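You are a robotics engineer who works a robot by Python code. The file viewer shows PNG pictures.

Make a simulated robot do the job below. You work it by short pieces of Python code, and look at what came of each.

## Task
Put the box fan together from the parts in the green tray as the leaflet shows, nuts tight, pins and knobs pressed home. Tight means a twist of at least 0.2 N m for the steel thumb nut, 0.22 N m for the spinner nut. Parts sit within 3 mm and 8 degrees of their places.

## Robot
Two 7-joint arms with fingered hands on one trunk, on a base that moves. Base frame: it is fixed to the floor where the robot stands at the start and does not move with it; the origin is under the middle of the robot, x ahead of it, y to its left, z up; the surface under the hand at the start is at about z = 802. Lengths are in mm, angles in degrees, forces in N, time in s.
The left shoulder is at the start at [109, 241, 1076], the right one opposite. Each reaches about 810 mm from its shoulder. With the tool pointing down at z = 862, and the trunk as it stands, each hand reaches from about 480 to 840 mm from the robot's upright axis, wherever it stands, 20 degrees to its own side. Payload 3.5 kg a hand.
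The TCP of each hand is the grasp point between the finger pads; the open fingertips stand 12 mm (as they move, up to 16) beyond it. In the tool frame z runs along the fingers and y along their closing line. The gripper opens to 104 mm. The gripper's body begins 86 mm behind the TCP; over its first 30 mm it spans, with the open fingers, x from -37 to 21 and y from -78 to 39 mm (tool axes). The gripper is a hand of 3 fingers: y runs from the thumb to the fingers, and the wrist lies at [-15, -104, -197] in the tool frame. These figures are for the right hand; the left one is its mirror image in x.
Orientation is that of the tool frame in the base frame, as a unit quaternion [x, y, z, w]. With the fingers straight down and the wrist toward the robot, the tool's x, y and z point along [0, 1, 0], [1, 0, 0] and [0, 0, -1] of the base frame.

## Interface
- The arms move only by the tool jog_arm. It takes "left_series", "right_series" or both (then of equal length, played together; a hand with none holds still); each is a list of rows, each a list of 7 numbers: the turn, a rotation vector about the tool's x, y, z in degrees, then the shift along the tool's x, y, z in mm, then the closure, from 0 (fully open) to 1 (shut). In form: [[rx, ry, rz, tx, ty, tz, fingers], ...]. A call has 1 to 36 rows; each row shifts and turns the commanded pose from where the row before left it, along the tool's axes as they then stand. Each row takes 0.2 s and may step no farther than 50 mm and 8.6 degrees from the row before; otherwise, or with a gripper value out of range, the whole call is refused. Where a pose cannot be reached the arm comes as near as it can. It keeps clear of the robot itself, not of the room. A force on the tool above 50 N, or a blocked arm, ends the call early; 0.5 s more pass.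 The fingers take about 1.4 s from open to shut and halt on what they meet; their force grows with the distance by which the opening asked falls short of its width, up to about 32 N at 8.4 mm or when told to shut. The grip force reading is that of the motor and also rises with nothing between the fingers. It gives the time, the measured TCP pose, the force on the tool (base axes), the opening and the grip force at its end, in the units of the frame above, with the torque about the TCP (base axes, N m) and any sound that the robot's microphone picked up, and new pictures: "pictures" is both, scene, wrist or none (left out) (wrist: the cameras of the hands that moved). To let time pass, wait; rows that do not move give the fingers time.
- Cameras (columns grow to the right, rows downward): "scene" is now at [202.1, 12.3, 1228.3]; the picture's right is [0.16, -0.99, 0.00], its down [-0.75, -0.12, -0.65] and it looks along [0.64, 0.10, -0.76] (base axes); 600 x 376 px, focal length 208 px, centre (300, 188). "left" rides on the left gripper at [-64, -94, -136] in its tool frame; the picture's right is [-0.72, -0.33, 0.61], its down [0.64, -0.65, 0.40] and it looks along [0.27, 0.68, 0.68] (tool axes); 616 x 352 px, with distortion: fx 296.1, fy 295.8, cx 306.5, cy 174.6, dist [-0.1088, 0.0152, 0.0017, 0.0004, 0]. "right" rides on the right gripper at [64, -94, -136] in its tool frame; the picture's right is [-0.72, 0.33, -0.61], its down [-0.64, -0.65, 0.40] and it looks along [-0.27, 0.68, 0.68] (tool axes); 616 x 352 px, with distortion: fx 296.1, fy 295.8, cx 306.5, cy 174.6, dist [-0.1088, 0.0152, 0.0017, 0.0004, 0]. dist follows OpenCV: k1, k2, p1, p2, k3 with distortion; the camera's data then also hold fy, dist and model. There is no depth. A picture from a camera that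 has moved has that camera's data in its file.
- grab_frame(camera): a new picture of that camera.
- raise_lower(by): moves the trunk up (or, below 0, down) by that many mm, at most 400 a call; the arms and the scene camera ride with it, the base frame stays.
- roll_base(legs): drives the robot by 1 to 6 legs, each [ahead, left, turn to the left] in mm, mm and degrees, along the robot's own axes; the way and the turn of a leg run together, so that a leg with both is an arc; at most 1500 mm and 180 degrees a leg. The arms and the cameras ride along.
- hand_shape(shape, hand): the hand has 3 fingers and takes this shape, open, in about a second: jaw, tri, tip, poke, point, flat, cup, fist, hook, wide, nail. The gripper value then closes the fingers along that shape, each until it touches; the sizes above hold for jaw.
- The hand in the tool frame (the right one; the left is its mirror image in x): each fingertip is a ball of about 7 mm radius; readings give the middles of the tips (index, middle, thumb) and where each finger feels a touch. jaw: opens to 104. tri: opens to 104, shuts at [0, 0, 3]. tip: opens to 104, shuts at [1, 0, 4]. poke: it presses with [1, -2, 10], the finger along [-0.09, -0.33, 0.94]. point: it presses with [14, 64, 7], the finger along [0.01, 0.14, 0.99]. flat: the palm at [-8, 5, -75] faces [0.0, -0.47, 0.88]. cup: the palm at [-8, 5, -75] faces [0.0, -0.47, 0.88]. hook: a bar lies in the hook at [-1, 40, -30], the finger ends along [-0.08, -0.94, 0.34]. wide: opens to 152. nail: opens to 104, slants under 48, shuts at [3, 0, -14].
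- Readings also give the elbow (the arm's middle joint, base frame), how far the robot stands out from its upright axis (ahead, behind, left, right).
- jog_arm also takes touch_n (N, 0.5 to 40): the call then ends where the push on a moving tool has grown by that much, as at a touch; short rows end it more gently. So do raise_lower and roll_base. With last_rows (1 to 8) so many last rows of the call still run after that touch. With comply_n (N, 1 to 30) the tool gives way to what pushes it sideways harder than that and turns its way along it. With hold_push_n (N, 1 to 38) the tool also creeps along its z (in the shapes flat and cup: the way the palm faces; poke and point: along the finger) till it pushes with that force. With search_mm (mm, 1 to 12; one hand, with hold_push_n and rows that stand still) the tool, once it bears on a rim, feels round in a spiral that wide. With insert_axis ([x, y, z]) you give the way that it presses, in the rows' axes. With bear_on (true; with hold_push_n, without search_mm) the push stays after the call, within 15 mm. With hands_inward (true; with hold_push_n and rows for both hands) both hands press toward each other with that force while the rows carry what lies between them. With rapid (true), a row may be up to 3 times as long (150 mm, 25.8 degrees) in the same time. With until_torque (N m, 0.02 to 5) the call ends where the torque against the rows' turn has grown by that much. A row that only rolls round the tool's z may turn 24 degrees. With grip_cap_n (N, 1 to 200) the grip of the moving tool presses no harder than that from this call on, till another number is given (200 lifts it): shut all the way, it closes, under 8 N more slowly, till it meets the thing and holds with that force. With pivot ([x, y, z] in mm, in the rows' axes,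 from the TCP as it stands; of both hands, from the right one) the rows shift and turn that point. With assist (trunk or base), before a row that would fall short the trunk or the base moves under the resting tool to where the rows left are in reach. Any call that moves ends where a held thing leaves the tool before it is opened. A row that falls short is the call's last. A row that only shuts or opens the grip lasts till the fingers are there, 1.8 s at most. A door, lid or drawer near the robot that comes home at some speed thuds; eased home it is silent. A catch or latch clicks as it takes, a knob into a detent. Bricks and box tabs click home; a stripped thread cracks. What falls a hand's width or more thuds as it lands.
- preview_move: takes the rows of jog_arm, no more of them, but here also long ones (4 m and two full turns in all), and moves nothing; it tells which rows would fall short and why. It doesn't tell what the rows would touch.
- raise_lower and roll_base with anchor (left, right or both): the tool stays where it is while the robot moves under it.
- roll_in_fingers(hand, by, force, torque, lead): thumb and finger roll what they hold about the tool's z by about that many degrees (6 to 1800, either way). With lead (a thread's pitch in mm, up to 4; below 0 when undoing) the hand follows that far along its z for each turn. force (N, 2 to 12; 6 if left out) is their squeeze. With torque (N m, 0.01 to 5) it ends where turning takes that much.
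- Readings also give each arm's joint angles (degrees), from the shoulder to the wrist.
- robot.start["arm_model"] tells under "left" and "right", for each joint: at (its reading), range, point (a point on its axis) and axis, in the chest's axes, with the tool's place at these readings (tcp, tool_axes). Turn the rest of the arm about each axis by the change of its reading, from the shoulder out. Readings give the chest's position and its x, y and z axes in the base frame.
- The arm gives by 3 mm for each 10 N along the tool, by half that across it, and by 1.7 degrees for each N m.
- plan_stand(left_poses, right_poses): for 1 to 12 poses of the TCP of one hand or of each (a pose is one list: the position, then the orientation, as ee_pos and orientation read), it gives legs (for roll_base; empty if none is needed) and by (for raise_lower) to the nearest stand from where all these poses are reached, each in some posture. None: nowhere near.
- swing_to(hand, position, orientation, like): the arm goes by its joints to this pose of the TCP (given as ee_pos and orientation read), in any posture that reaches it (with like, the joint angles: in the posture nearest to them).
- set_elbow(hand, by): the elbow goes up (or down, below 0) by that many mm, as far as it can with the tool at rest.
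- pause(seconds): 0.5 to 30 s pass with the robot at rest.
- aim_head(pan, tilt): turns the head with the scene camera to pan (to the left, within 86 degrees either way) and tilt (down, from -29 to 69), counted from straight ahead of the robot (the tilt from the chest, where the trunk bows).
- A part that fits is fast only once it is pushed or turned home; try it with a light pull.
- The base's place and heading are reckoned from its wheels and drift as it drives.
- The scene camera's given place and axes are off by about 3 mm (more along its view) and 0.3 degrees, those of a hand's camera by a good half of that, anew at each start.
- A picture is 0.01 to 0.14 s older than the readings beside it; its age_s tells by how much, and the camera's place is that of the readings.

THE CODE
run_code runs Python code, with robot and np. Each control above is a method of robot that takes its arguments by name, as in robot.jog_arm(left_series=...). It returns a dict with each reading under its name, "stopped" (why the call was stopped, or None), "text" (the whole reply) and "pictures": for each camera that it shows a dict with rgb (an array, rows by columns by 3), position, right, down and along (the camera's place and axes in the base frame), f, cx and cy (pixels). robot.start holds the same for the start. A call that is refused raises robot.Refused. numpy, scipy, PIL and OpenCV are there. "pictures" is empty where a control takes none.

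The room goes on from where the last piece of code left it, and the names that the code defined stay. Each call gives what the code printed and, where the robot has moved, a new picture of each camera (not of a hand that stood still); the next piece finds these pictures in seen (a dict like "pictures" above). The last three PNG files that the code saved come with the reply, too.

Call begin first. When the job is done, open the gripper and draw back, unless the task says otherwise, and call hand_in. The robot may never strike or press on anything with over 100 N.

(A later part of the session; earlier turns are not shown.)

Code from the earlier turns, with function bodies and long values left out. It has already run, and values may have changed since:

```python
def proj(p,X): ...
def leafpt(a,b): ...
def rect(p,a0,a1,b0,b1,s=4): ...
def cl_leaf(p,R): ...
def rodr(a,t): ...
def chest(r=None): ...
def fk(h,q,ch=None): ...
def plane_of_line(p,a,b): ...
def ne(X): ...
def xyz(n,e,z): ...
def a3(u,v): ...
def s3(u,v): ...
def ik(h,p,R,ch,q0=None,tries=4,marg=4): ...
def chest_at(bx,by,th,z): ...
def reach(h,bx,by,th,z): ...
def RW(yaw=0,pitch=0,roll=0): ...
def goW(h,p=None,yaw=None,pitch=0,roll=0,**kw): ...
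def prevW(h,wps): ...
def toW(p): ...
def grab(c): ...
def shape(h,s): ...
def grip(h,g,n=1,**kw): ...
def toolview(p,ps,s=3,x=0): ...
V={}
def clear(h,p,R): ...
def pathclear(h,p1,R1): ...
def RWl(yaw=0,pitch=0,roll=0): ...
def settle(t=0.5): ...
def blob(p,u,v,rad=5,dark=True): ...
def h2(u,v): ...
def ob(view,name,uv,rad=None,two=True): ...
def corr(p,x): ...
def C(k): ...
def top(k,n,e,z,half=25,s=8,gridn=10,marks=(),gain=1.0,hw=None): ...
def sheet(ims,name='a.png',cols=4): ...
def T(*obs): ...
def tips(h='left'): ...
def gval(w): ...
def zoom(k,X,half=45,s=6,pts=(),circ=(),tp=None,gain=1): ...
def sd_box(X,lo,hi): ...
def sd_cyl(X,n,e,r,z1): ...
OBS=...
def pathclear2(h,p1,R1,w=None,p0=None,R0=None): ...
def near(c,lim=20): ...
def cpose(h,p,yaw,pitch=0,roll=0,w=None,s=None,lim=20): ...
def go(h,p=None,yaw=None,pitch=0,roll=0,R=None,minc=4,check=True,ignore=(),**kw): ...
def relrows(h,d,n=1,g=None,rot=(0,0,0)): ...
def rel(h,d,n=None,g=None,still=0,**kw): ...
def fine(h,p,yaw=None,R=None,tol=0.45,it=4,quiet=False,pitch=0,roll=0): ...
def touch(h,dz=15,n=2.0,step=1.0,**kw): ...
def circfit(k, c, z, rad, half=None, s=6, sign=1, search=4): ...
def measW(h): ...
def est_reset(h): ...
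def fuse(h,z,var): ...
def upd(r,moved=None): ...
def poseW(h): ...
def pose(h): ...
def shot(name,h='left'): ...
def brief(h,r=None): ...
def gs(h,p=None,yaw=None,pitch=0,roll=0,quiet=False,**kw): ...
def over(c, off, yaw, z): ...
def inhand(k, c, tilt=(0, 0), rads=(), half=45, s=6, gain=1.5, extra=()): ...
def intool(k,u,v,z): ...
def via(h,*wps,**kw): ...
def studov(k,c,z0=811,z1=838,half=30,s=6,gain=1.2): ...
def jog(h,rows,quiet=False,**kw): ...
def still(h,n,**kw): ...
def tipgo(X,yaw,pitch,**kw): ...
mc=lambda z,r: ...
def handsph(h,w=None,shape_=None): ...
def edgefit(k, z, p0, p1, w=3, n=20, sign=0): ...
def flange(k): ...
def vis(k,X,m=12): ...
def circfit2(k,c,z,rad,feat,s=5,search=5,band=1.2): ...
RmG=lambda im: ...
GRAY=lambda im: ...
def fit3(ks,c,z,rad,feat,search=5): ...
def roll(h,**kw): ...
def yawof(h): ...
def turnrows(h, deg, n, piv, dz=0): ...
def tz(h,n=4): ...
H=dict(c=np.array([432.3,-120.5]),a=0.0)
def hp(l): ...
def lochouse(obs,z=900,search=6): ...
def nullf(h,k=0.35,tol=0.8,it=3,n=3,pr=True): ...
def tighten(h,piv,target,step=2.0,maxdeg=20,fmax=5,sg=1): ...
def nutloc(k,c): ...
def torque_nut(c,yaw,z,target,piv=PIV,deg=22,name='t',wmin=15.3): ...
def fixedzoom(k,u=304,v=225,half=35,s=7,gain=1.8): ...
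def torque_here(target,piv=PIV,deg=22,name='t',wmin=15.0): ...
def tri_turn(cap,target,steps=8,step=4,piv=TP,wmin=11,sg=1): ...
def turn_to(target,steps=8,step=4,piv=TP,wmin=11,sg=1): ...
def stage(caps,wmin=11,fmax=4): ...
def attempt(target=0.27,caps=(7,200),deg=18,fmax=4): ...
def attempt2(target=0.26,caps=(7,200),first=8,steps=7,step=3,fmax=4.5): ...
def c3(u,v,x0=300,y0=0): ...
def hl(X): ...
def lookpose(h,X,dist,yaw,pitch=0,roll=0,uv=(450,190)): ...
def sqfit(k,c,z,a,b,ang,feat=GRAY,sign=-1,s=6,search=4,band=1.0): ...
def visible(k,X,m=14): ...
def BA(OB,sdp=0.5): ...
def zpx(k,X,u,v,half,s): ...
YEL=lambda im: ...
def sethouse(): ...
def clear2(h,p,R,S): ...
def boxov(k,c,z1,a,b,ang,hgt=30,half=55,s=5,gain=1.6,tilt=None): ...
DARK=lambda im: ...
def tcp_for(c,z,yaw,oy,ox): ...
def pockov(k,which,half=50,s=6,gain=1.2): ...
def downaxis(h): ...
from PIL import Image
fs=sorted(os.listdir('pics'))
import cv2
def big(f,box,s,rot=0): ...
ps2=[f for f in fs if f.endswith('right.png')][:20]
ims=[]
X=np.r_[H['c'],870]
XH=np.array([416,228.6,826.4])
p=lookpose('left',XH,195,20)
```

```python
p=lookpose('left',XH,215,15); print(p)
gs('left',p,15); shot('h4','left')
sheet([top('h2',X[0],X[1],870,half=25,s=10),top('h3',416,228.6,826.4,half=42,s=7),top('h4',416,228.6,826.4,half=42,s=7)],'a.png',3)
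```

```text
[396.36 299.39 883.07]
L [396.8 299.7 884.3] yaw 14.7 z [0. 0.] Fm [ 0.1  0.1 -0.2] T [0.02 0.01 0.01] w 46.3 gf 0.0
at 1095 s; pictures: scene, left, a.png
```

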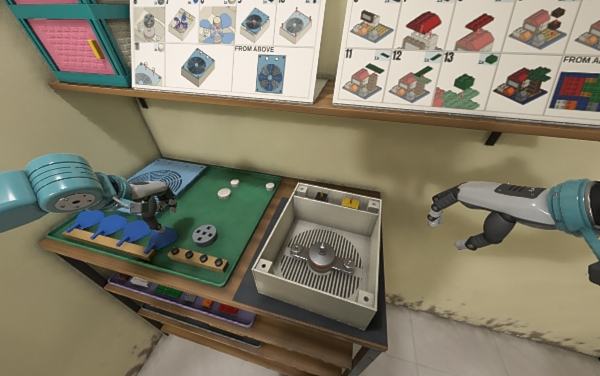

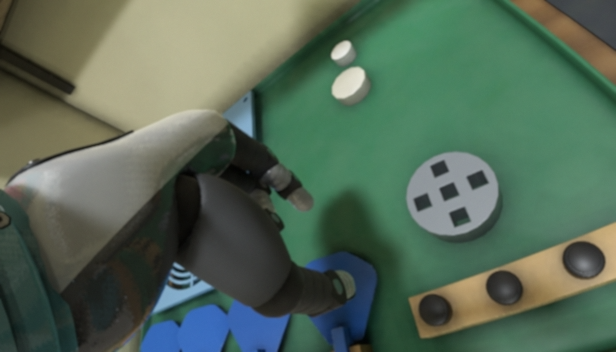

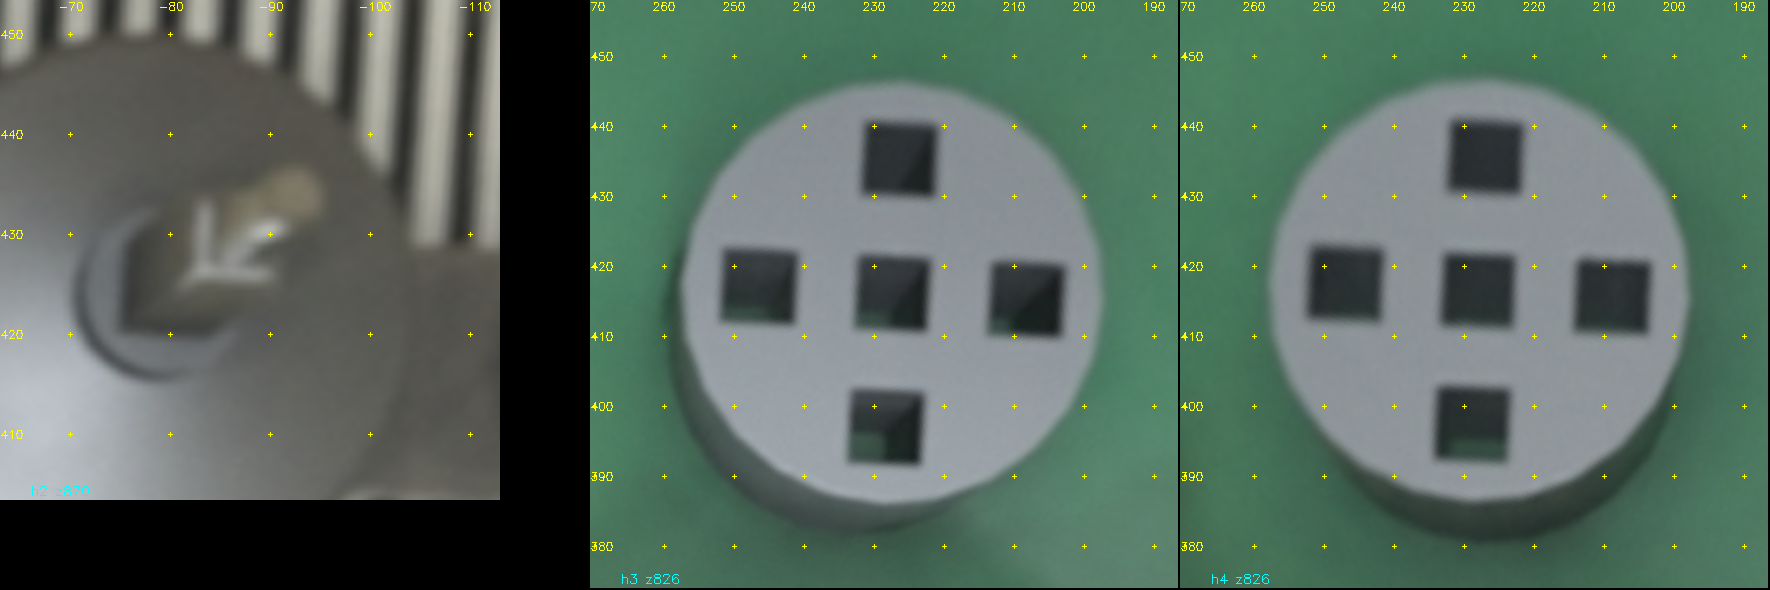

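```python
def T2(*obs):
    # obs: (view,n,e,z) read from top-views
    return T(*[(k,*np.ravel(proj(C(k),np.array([n,e,z],float)))[:2]) for k,n,e,z in obs])
print(T2(('h1',436.5,-87.3,870),('h2',434,-92.5,870)))
print(T2(('h1',416.5,-81.5,870),('h2',420.2,-75.0,870)))
print(T2(('h1',425.8,-82.6,870),('h2',426.0,-82.8,870)))
for k in ('h3','h4'):
    cs=[]
    for d in ((0,0),(19.1,0),(0,19.1),(-19.1,0),(0,-19.1)):
        a=np.radians(-3); c=np.array([416.4,227.7])+np.array([[np.cos(a),-np.sin(a)],[np.sin(a),np.cos(a)]])@np.array(d)
        f=sqfit(k,c,826.4,10.4,10.4,-3,search=2); print(k,f)
print(T2(('h3',416.3,227.3,826.4),('h4',416.7,228.0,826.4)))
```

```text
[429.7  -86.81 883.27] [0.3, 0.3]
[429.7  -86.81 883.27]
[425.13 -81.76 849.32] [0.2, 0.2]
[425.13 -81.76 849.32]
[425.85 -82.66 870.16] [0.1, 0.1]
[425.85 -82.66 870.16]
h3 (array([416.2, 227.5]), 55.05904006958008)
h3 (array([435.27, 226.5 ]), 50.56549072265625)
h3 (array([417.2 , 246.57]), 52.490196228027344)
h3 (array([397.13, 228.33]), 60.5612678527832)
h3 (array([415.2 , 208.26]), 54.71572494506836)
h4 (array([416.53, 228.  ]), 50.22135543823242)
h4 (array([435.61, 227.  ]), 47.44009780883789)
h4 (array([417.53, 247.07]), 47.04253005981445)
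h4 (array([397.46, 229.  ]), 52.868350982666016)
h4 (array([415.7 , 208.93]), 51.52202606201172)
[415.54 227.85 828.53] [0.1, 0.1]
[415.54 227.85 828.53]
at 1095 s; pictures: none, as the robot has not moved
```

```python
HUB=np.array([416.3,227.7]); SH=np.array([429.7,-86.9])
OBS['hub']=('c',416.3,227.7,30,827)
gs('left',[416,228,900],-45)
r=shape('left','tri')
r=grip('left',gval(80),grip_cap_n=7)
print(r['left_fingertips'] if 'left_fingertips' in r else r['text'])
print(tips())
for yaw in (-60,-45,-30,0):
    print(yaw, cpose('left',[416.3,227.7,818],yaw,w=80,s='tri'))
```

```text
L [416.2 227.8 901.3] yaw -44.9 z [-0.01 -0.  ] Fm [ 0.1 -0.1  0.1] T [ 0.02 -0.01 -0.01] w 46.3 gf 0.1
L [416.2 227.8 901.3] yaw -44.9 z [-0.01 -0.  ] Fm [-0.1 -0.2 -0.3] T [ 0.   -0.01  0.01] w 82.8 gf 0.1
[[-9.0, 46.9, 4.4], [8.5, 47.0, 4.3], [0.3, -48.2, 2.6]]
[[443.06 188.29 896.7 ]
 [455.48 200.62 896.64]
 [382.25 261.99 898.89]]
-60 {'blades': 0.5, 'pins': 6.8, 'hub': 10.0}
-45 {'pins': -5.8, 'hub': 10.0, 'blades': 10.2}
-30 {'pins': -12.0, 'hub': 10.0}
0 {'pins': -16.7, 'hub': 10.0}
at 1099 s; pictures: scene, left
```

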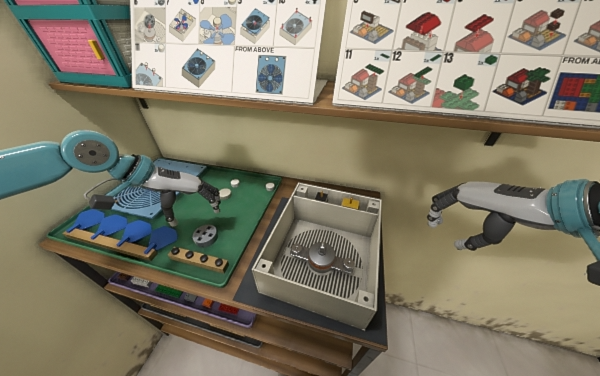

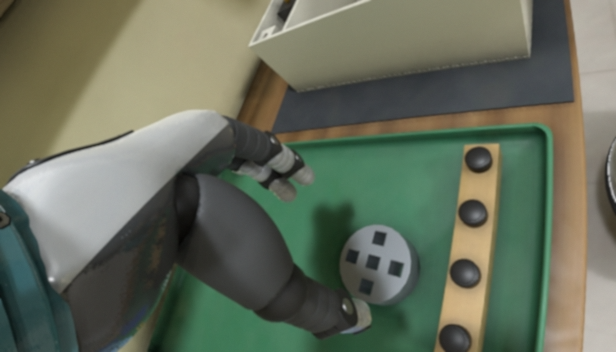

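```python
shot('h5','left')
sheet([top(k,385,250,828,half=85,s=3.6,gridn=20) for k in ('h3','h4','h5')],'a.png',3)
```

```text
at 1099 s; pictures: a.png
```

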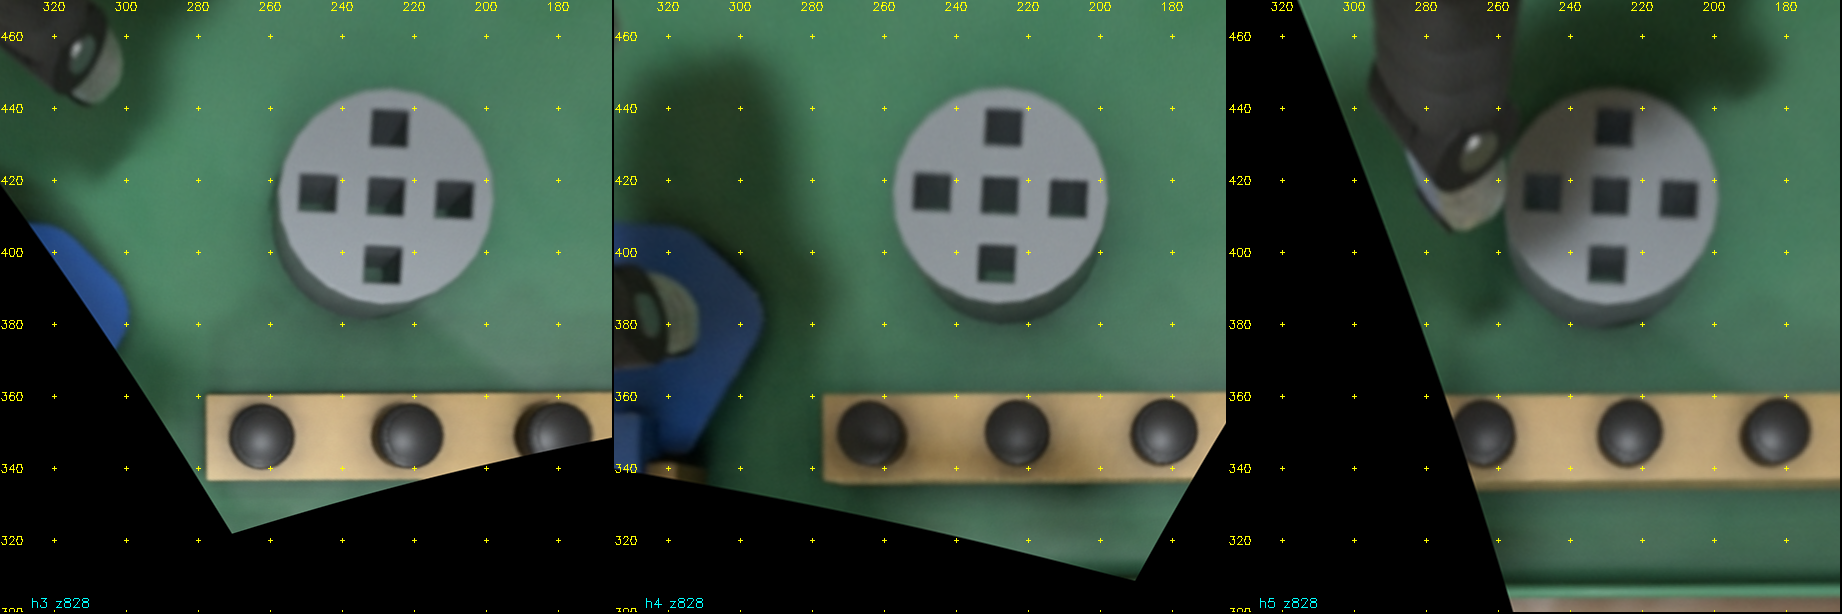

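```python
OBS['pins']=('b',(336,127,800),(362,278,838))
OBS['blades']=('b',(320,293,800),(415,630,850))
for yaw in (-60,-53,-48,-45):
    print(yaw, cpose('left',[416.3,227.7,819],yaw,w=76,s='tri'))
YH=-50
r=grip('left',gval(74))
gs('left',[416.3,227.7,860],YH)
gs('left',[416.3,227.7,840],YH,minc=2)
print(tips())
```

```text
-60 {'blades': 5.2, 'hub': 8.0, 'pins': 15.8}
-53 {'hub': 8.0, 'blades': 9.2, 'pins': 9.8}
-48 {'pins': 5.8, 'hub': 8.0, 'blades': 12.5}
-45 {'pins': 3.6, 'hub': 8.0, 'blades': 14.6}
L [416.  228.1 900.7] yaw -44.9 z [-0.01 -0.  ] Fm [-0.3  0.1  0.1] T [ 0.01  0.04 -0.04] w 75.1 gf 0.1
L [417.4 227.  859.4] yaw -50.0 z [0.01 0.  ] Fm [-0.   0.2 -0.2] T [-0.    0.03 -0.01] w 71.6 gf 0.0
L [416.  227.9 839.6] yaw -50.0 z [-0.  0.] Fm [ 0.2  0.2 -0.2] T [ 0.   -0.01  0.01] w 71.6 gf 0.0
[[436.87 188.98 834.88]
 [450.77 200.11 835.42]
 [387.35 262.68 836.41]]
at 1103 s; pictures: scene, left
```

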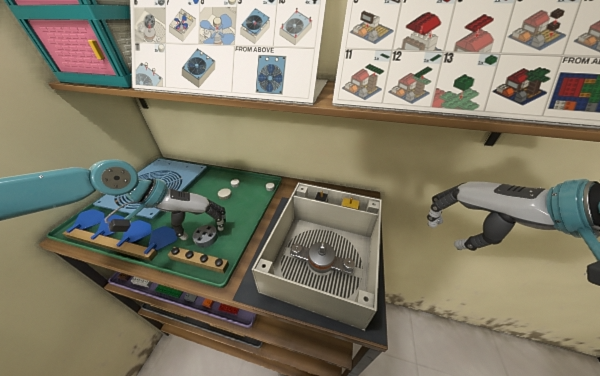

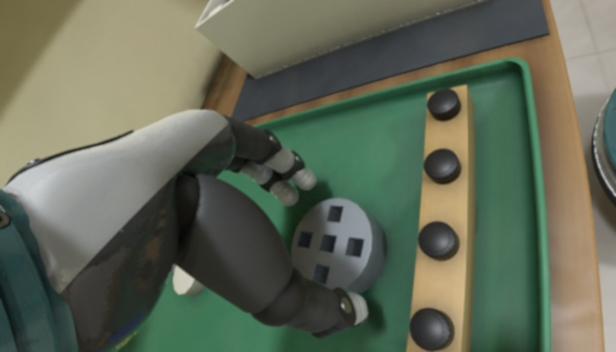

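```python
gs('left',[416.3,227.7,820],YH,minc=2,touch_n=3)
r=grip('left',1,grip_cap_n=7); r=still('left',3); print(tips())
r=grip('left',1,grip_cap_n=14); r=still('left',3); print(tips())
print([l for l in r['text'].split('\n') if 'touch' in l or 'finger' in l])
```

```text
L [416.7 227.5 820.6] yaw -50.0 z [ 0. -0.] Fm [0.2 0.  0.4] T [-0.    0.01  0.01] w 71.6 gf 0.1
L [416.7 227.5 820.6] yaw -50.0 z [ 0. -0.] Fm [-0.1  0.1  0.1] T [0.01 0.01 0.01] w 54.1 gf 6.8
    left_touch: [[-7.7, 28.8, 4.2], [8.5, 28.7, 4.1], [0.3, -29.2, 3.5]]
L [416.7 227.5 820.6] yaw -50.0 z [ 0. -0.] Fm [0.2 0.2 0. ] T [-0.02  0.02 -0.02] w 53.8 gf 6.8
    left_touch: [[-7.5, 29.0, 4.0], [8.1, 28.8, 3.7], [-0.4, -29.9, 3.9]]
[[432.26 195.55 816.59]
 [444.87 207.43 817.35]
 [393.57 253.68 817.11]]
L [416.7 227.5 820.6] yaw -50.0 z [ 0. -0.] Fm [-0.   0.4  0.4] T [-0.02 -0.04 -0.01] w 52.2 gf 13.3
    left_touch: [[-7.2, 29.6, 4.6], [8.8, 29.1, 4.3], [0.0, -30.5, 2.7]]
L [416.7 227.5 820.6] yaw -50.0 z [ 0. -0.] Fm [-0.2  0.1  0.8] T [-0.02  0.04 -0.01] w 52.2 gf 14.6
    left_touch: [[-7.1, 28.5, 4.5], [7.9, 28.9, 4.7], [0.1, -30.0, 2.7]]
[[430.96 196.02 816.59]
 [444.87 207.43 817.35]
 [393.5  253.62 817.31]]
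['left_fingertips: [[-9.3, 33.3, 4.1], [8.7, 33.5, 3.4], [-1.0, -34.9, 3.2]]', 'left_touch: [[-7.1, 28.5, 4.5], [7.9, 28.9, 4.7], [0.1, -30.0, 2.7]]', 'right_fingertips: [[5.6, 24.2, 4.1], [-11.3, 23.7, 3.8], [0.0, -25.9, 3.3]]']
at 1109 s; pictures: scene, left
```

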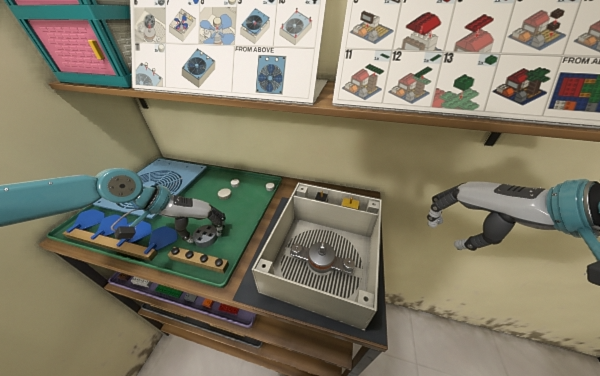

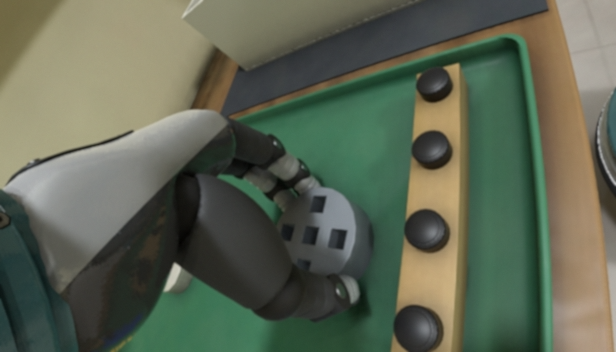

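```python
shot('h6','left')
OBS.pop('hub',None)
r=rel('left',[0,0,24],n=3,still=3)
r=rel('left',[0,0,30],n=3,still=4); settle()
shot('h7','left')
p6=V['h6']['tcp']; print(p6)
p,R=poseW('left')
def hubfit(k,zt,c0,ang):
    best=None
    res=[]
    for d in ((0,0),(19.1,0),(-19.1,0),(0,-19.1)):
        a=np.radians(ang); Rm=np.array([[np.cos(a),-np.sin(a)],[np.sin(a),np.cos(a)]])
        c=np.array(c0)+Rm@np.array(d)
        f=sqfit(k,c,zt,10.4,10.4,ang,search=3); res.append(f[0]); print(k,d,f, f[0]-Rm@np.array(d))
    return res
r6=hubfit('h6',826.4,HUB,-3)
r7=hubfit('h7',826.4+p[2]-820.6,HUB,-3)
sheet([top('h6',416.3,227.7,826.4,half=42,s=7),top('h7',416.3,227.7,826.4+p[2]-820.6,half=42,s=7)],'a.png',2)
```

```text
L [416.  227.7 844.7] yaw -50.0 z [ 0. -0.] Fm [ 0.  -0.  -0.3] T [-0.02 -0.03  0.02] w 52.2 gf 13.8
    left_touch: [[-7.2, 29.6, 3.3], [8.1, 29.0, 4.0], [0.7, -30.2, 2.9]]
L [415.9 227.7 874.6] yaw -50.0 z [ 0. -0.] Fm [-0.3  0.1 -0.6] T [ 0.02  0.02 -0.02] w 52.2 gf 13.6
    left_touch: [[-6.9, 28.8, 4.3], [8.0, 29.5, 4.0], [-0.4, -30.3, 3.4]]
(array([416.36, 227.7 , 820.61]), array([[ 0.77,  0.64,  0.  ],
       [ 0.64, -0.77, -0.  ],
       [ 0.  ,  0.  , -1.  ]]))
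h6 (0, 0) (array([417.27, 228.33]), 26.858020782470703) [417.27 228.33]
h6 (19.1, 0) (array([436.51, 227.5 ]), 12.013144493103027) [417.43 228.5 ]
h6 (-19.1, 0) (array([398.19, 229.17]), 49.199729919433594) [417.27 228.17]
h6 (0, -19.1) (array([416.43, 209.26]), 38.378047943115234) [417.43 228.33]
h7 (0, 0) (array([416.27, 228.  ]), 31.962671279907227) [416.27 228.  ]
h7 (19.1, 0) (array([435.34, 227.17]), 15.384407043457031) [416.27 228.17]
h7 (-19.1, 0) (array([396.86, 229.  ]), 53.30461502075195) [415.93 228.  ]
h7 (0, -19.1) (array([415.27, 209.09]), 44.4871711730957) [416.27 228.17]
at 1112 s; pictures: scene, left, a.png
```

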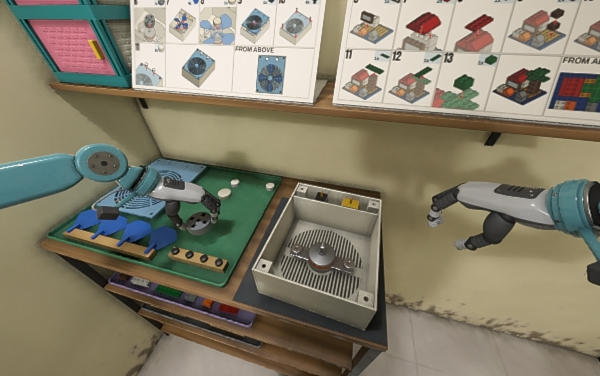

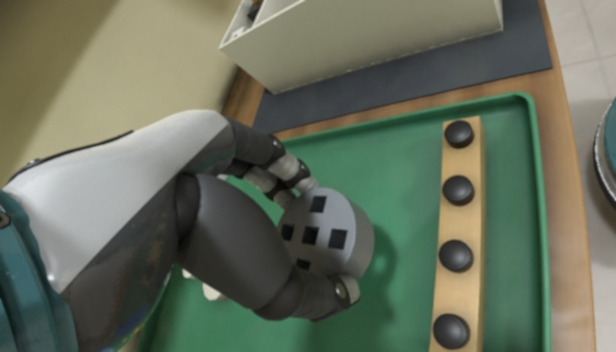

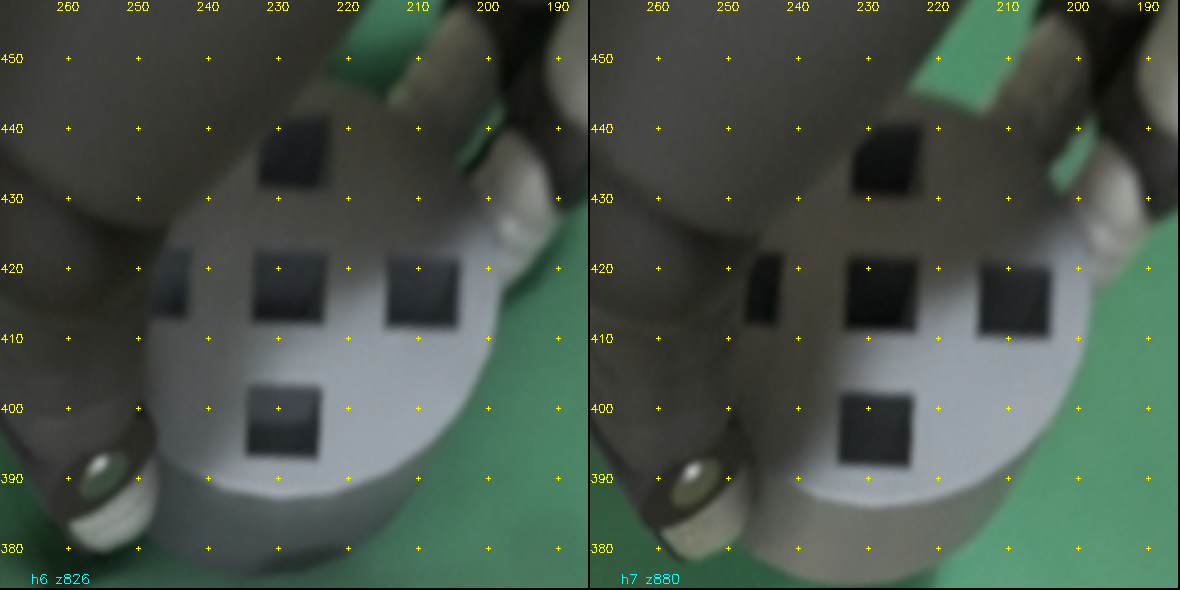

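```python
OBS['shaft']=('c',429.7,-86.9,6,884)
OBS['motor']=('c',429.7,-86.9,32,846)
via('left',([416,228,945],YH,0,0),([429.5,-60,945],YH,0,0))
gs('left',[429.5,-87.1,935],YH-0.3)
shot('h8','left')
sheet([zoom('h8',np.r_[SH,870],half=50,s=6,pts=[np.r_[SH,883],np.r_[SH,870],np.r_[SH,849]])],'a.png',1)
```

```text
L [430.1 -59.8 945.2] yaw -50.0 z [-0. -0.] Fm [-0.2 -0.1 -0.1] T [0.02 0.   0.04] w 52.4 gf 14.2
    left_touch: [[-7.1, 28.5, 4.3], [8.5, 28.3, 3.8], [-0.2, -30.1, 2.8]]
L [429.2 -87.1 935.1] yaw -50.1 z [0.01 0.  ] Fm [ 0.2  0.1 -0.4] T [-0.01  0.03 -0.01] w 51.4 gf 13.9
    left_touch: [[-6.7, 29.1, 3.7], [8.5, 28.7, 3.8], [1.3, -30.0, 3.7]]
at 1117 s; pictures: scene, left, a.png
```

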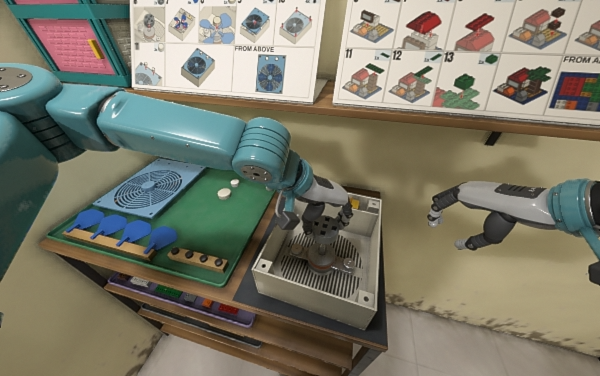

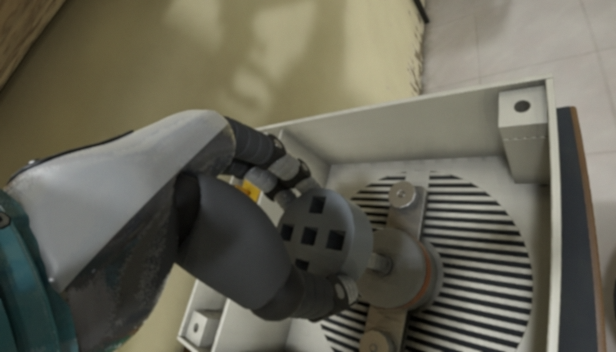

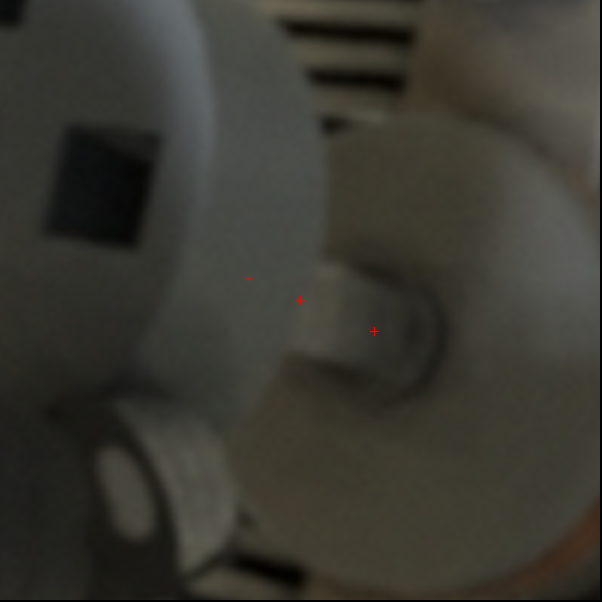

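```python
gs('left',[429.5,-87.1,906],YH-0.3,ignore=('shaft',))
r=touch('left',dz=44,n=2.0,step=1.5); print(r['stopped'])
r=still('left',3)
```

```text
L [429.4 -87.1 906.3] yaw -50.5 z [-0. -0.] Fm [ 0.2 -0.  -0.5] T [ 0.02 -0.01  0.03] w 51.6 gf 14.4
    left_touch: [[-7.4, 28.9, 4.2], [7.9, 29.3, 4.2], [0.0, -30.1, 2.7]]
L [429.  -87.5 878.3] yaw -50.5 z [-0.  0.] F [-1.  -1.2 -0.7] T [0.02 0.01 0.01] w 51.2 gf 13.6 STOP stopped in row 20 (left hand): the force on the tool changed by as much as 
    left_touch: [[-7.8, 28.7, 4.6], [8.7, 28.6, 4.3], [-1.3, -29.7, 3.3]]
stopped in row 20 (left hand): the force on the tool changed by as much as was asked; the commanded pose now lies on the row's line, as far along as the tool got
L [429.  -87.5 878.3] yaw -50.5 z [-0.  0.] Fm [-1.3 -0.5 -0.5] T [-0.03  0.04 -0.04] w 51.2 gf 13.8
    left_touch: [[-7.4, 29.0, 4.3], [7.6, 28.9, 4.2], [0.0, -30.0, 2.4]]
at 1123 s; pictures: scene, left
```

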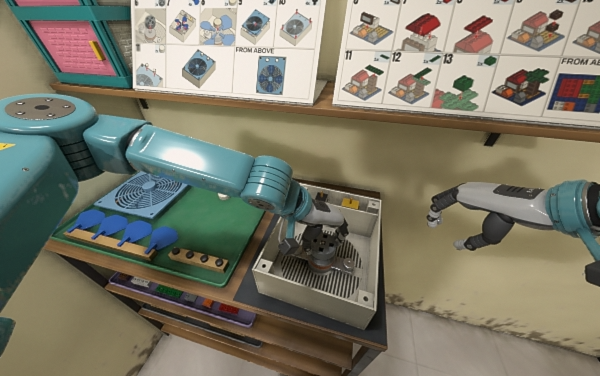

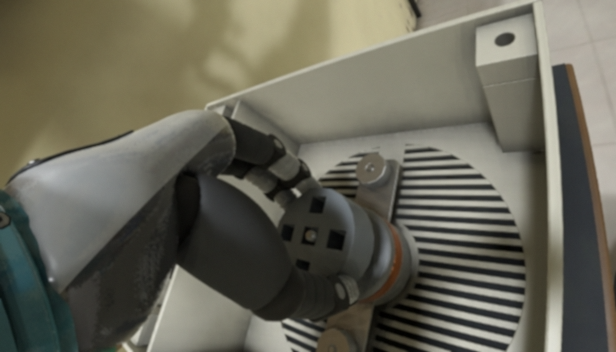

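```python
r=rel('left',[-0.4,-0.2,0],n=1,still=2)
r=touch('left',dz=18,n=3.0,step=1.0); print(r['stopped'])
r=still('left',3)
```

```text
L [428.6 -87.7 878.3] yaw -50.5 z [-0. -0.] Fm [-1.6 -0.6 -0.1] T [-0.03  0.03 -0.02] w 51.2 gf 13.7
    left_touch: [[-7.0, 29.5, 4.1], [7.8, 29.6, 4.0], [-0.1, -30.3, 3.2]]
L [428.8 -87.3 866.7] yaw -50.5 z [-0. -0.] F [ 0.1 -0.7 -0.8] T [ 0.   -0.02  0.  ] w 51.9 gf 13.9 STOP stopped in row 14 (left hand): the force on the tool changed by as much as 
    left_touch: [[-6.9, 28.5, 4.9], [7.6, 29.4, 4.1], [-0.2, -29.5, 3.8]]
stopped in row 14 (left hand): the force on the tool changed by as much as was asked; the commanded pose now lies on the row's line, as far along as the tool got
L [428.8 -87.3 866.7] yaw -50.5 z [-0. -0.] Fm [ 0.  -0.6  0.4] T [ 0.05 -0.   -0.03] w 51.9 gf 13.9
    left_touch: [[-6.8, 27.8, 3.9], [8.2, 28.2, 3.9], [-0.5, -30.3, 3.2]]
at 1128 s; pictures: scene, left
```

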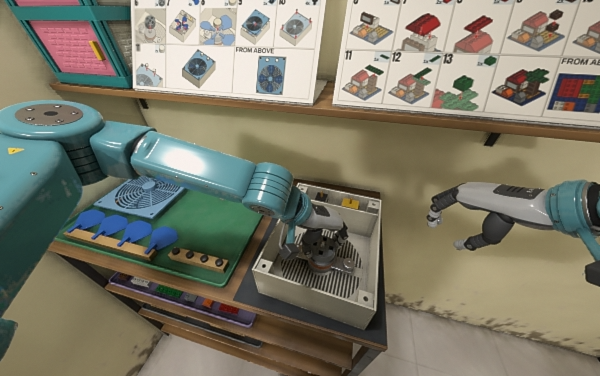

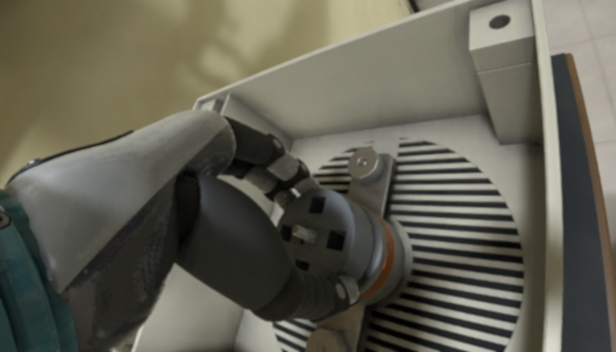

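```python
r=still('left',8,hold_push_n=6)
print(r['stopped'])
r=still('left',3)
```

```text
L [428.4 -87.1 866.2] yaw -50.5 z [-0. -0.] Fm [-0.5 -0.2  4.9] T [-0.01 -0.01  0.03] w 51.6 gf 14.1
    left_touch: [[-7.6, 27.6, 4.1], [7.8, 29.2, 4.0], [1.0, -29.8, 3.0]]
None
L [428.4 -87.1 866.2] yaw -50.5 z [-0. -0.] Fm [-0.2  0.1  5.5] T [ 0.   -0.03 -0.02] w 51.6 gf 13.9
    left_touch: [[-7.3, 27.9, 4.0], [8.3, 28.7, 4.4], [1.4, -29.7, 3.2]]
at 1131 s; pictures: scene
```

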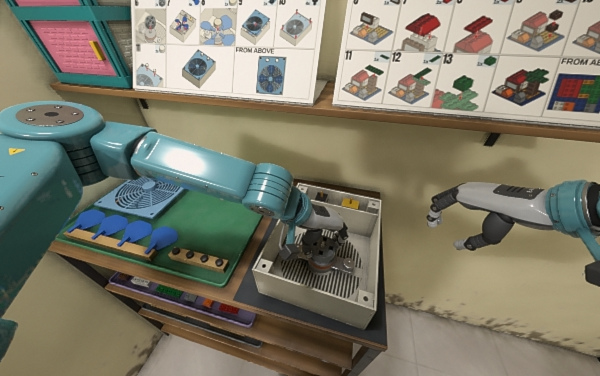

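```python
r=rel('left',[0,0,1.2],n=1,still=3)
print(tz('left'))
shot('h9','left')
r=jog('left',turnrows('left',5,5,(0,0)) if False else [[0,0,1,0,0,0,1]]*5,until_torque=0.08); print(r['stopped'])
print(tz('left'))
shot('h10','left')
sheet([top(k,429,-87,872,half=42,s=7,gain=1.6) for k in ('h9','h10')],'a.png',2)
```

```text
L [428.4 -87.1 867.4] yaw -50.5 z [-0. -0.] Fm [-0.8  0.1  2.8] T [ 0.02 -0.01  0.05] w 51.6 gf 13.7
    left_touch: [[-6.9, 28.8, 3.3], [8.4, 29.7, 4.6], [1.5, -30.0, 3.1]]
[ 0.01 -0.01  0.   -0.36 -0.16  2.9 ]
L [427.8 -87.4 866.8] yaw -55.5 z [-0. -0.] F [-1.   1.2  3.4] T [-0.03 -0.07  0.07] w 51.6 gf 14.6
    left_touch: [[-6.0, 29.1, 3.9], [8.6, 29.1, 4.4], [-1.1, -29.9, 2.9]]
None
[-0.01 -0.04  0.11  0.    0.33  2.3 ]
at 1135 s; pictures: scene, left, a.png
```

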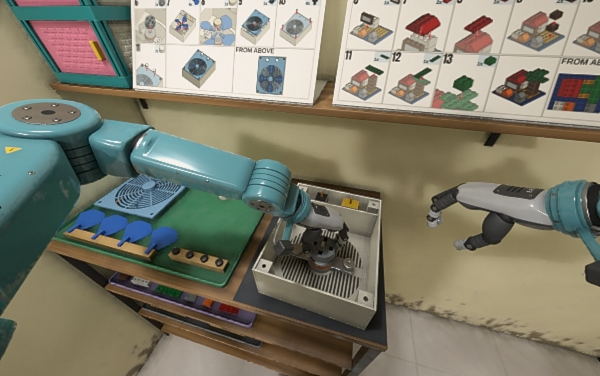

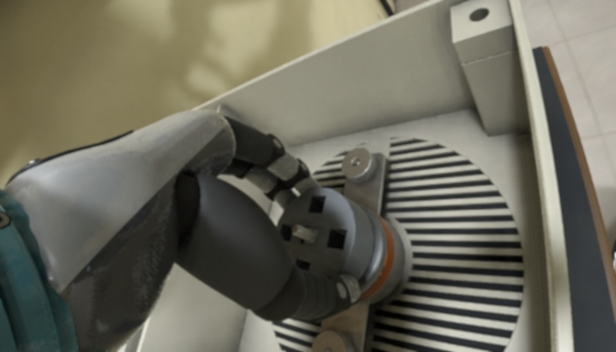

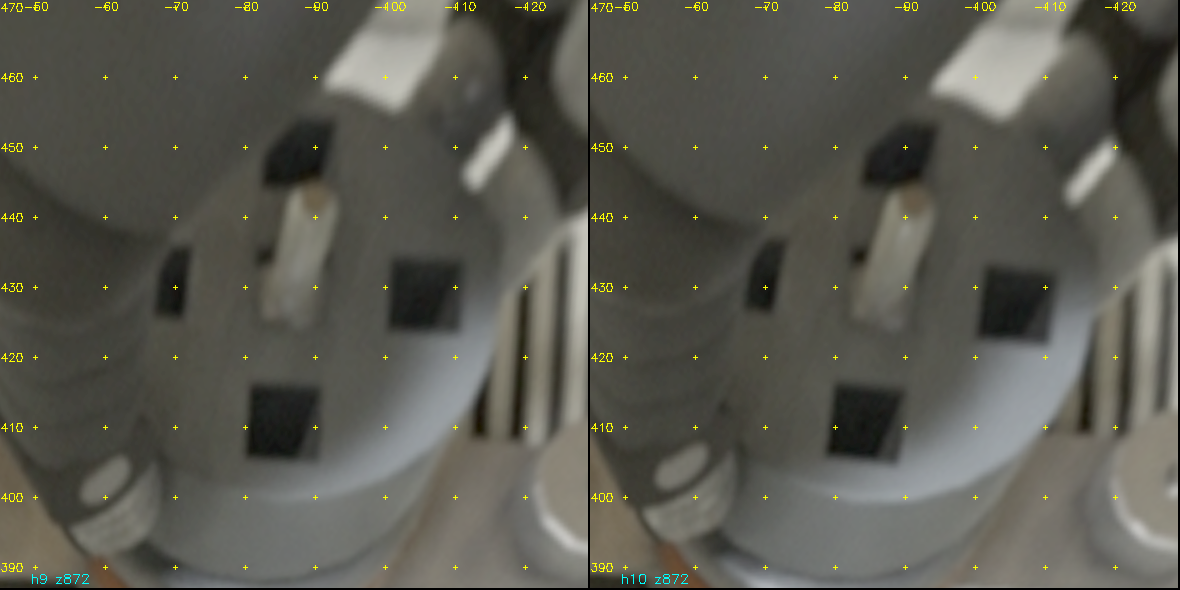

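```python
r=jog('left',[[0,0,-1,0,0,0,1]]*5+[[0,0,0,0,0,0,1]]*2)
print(tz('left'))
r=rel('left',[0,0,0.8],n=1,still=3)
r=jog('left',[[0,0,0,0,0,0,gval(w)] for w in (58,64,72,76,76)])
r=rel('left',[0,0,30],touch_n=4); print(r['stopped'])
r=rel('left',[0,0,40]); 
OBS['hubm']=('c',429.5,-87,30,872)
p=lookpose('left',np.r_[SH,872],205,-50); print(p)
gs('left',p,-50); shot('h11','left')
p=lookpose('left',np.r_[SH,872],205,0); print(p)
gs('left',p+[0,0,8],0); shot('h12','left')
sheet([top(k,429,-87,872,half=42,s=7,gain=1.3) for k in ('h11','h12')],'a.png',2)
```

```text
L [427.7 -87.3 866.8] yaw -50.7 z [ 0. -0.] Fm [-0.4 -2.5  5. ] T [ 0.01  0.   -0.04] w 51.7 gf 14.1
    left_touch: [[-7.2, 29.1, 3.3], [7.8, 29.2, 3.6], [1.2, -29.7, 3.8]]
[-0.01 -0.   -0.02 -0.89 -2.16  4.38]
L [427.7 -87.6 867.3] yaw -50.6 z [-0. -0.] Fm [ 0.4 -0.9  3.4] T [ 0.01 -0.01 -0.02] w 51.9 gf 13.8
    left_touch: [[-7.1, 29.5, 3.6], [6.7, 29.5, 3.6], [-0.4, -29.6, 3.0]]
L [427.8 -87.7 866.9] yaw -50.6 z [-0.  0.] Fm [-0.  -0.2  0.8] T [ 0.01  0.02 -0.01] w 74.2 gf 0.1
L [427.7 -87.4 896.9] yaw -50.6 z [-0.  0.] F [-0.4 -0.7  0.1] T [-0.01 -0.   -0.01] w 74.2 gf 0.0
None
L [428.2 -87.4 936.7] yaw -50.6 z [-0. -0.] F [-0.5 -0.7 -0.9] T [ 0.01 -0.01 -0.01] w 74.2 gf 0.1
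[488.06 -42.84 919.71]
L [488.4 -42.3 919.8] yaw -49.8 z [-0.  0.] Fm [ 0.7 -0.3  0.1] T [ 0.05 -0.03  0.  ] w 74.2 gf 0.1
[433.46 -13.87 919.71]
L [434.5 -13.5 926.5] yaw -0.1 z [0. 0.] Fm [-0.1  0.4 -0. ] T [-0.01  0.05  0.  ] w 74.2 gf 0.0
at 1148 s; pictures: scene, left, a.png
```

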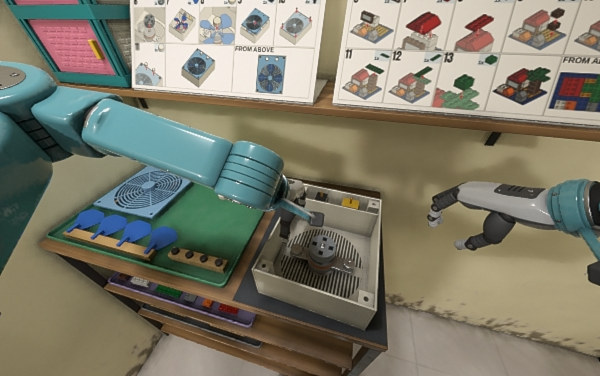

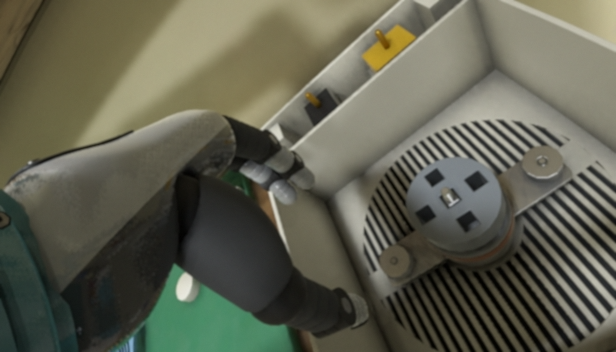

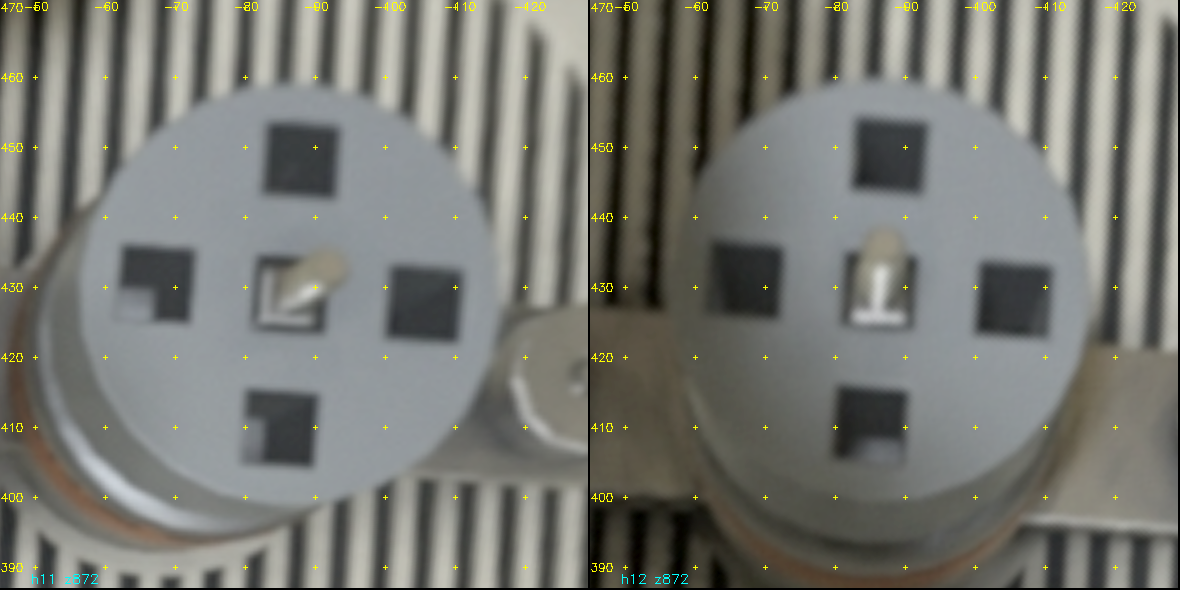

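```python
HC=np.array([429.3,-86.4]); HA=-4.2
via('left',([440,100,945],0,0,0),([400,350,920],0,0,0))
shape('left','tip'); grip('left',gval(30))
XB=np.array([350,335,835.])
for nm,yaw,d in (('k1',10,195),('k2',-35,195),('k3',45,195)):
    p=lookpose('left',XB,d,yaw); print(p)
    try:
        gs('left',p,yaw); shot(nm,'left')
    except RuntimeError as e: print(e)
sheet([V[k]['rgb'] for k in ('k1','k2','k3') if k in V],'a.png',3)
```

```text
L [397.9 347.2 918.5] yaw 0.2 z [-0.01 -0.  ] Fm [0.3 0.5 0.1] T [-0.01  0.01  0.  ] w 74.2 gf 0.0
L [397.9 347.2 918.5] yaw 0.2 z [-0.01 -0.  ] Fm [ 0.2 -0.   0. ] T [-0.01 -0.02 -0.01] w 29.9 gf 0.0
[345.45 407.92 873.75]
L [345.5 410.6 875.6] yaw 9.8 z [0.   0.01] Fm [-0.1  0.3  0.1] T [-0.01  0.02  0.02] w 31.2 gf 0.1
[398.34 389.78 873.75]
L [398.6 389.9 873.9] yaw -34.9 z [ 0. -0.] Fm [0.2 0.3 0.3] T [-0.    0.02  0.01] w 31.2 gf 0.0
[304.45 392.12 873.75]
L [306.7 392.7 873. ] yaw 45.1 z [ 0. -0.] Fm [-0.2 -0.3 -0.2] T [0.01 0.02 0.  ] w 31.2 gf 0.0
at 1163 s; pictures: scene, left, a.png
```

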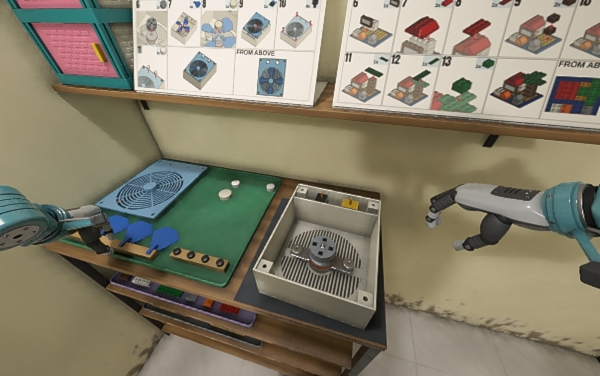

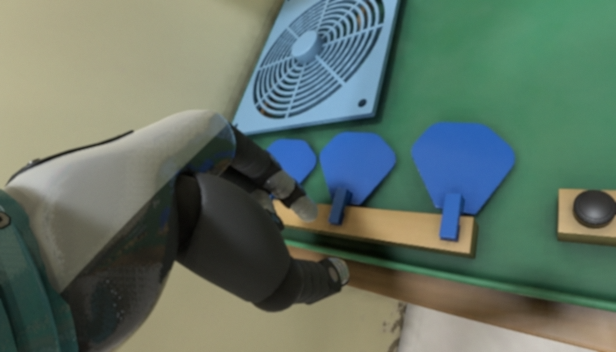

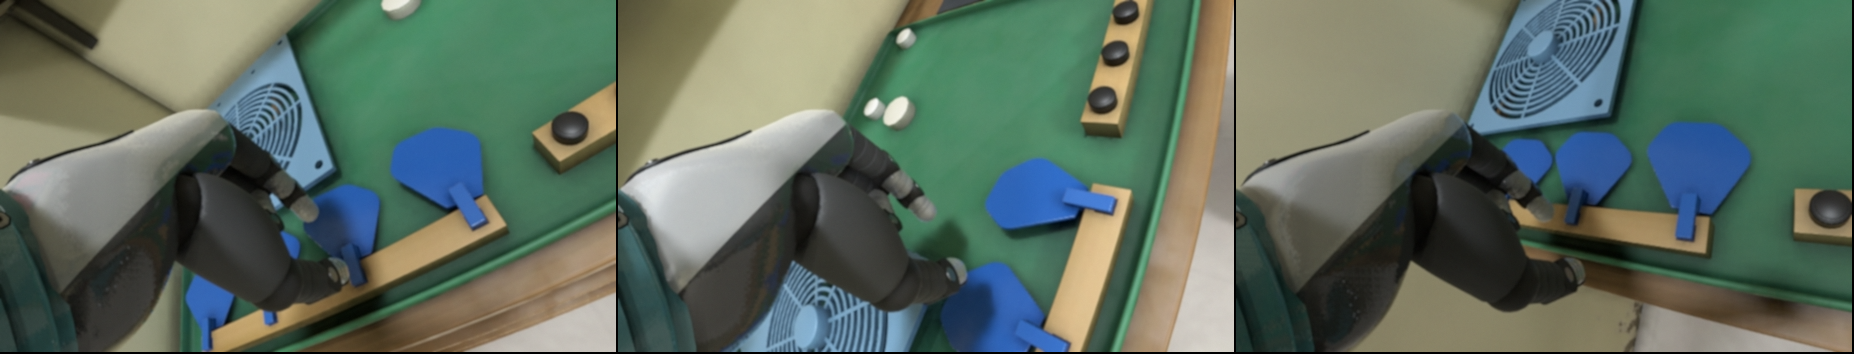

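```python
sheet([top(k,362,332,835,half=55,s=5.5,gain=1.4) for k in ('k1','k2','k3')],'a.png',3)
sheet([zoom(k,np.array([345,331,832.]),half=40,s=7,gain=1.5) for k in ('k1','k2','k3')],'b.png',3)
```

```text
at 1163 s; pictures: a.png, b.png
```

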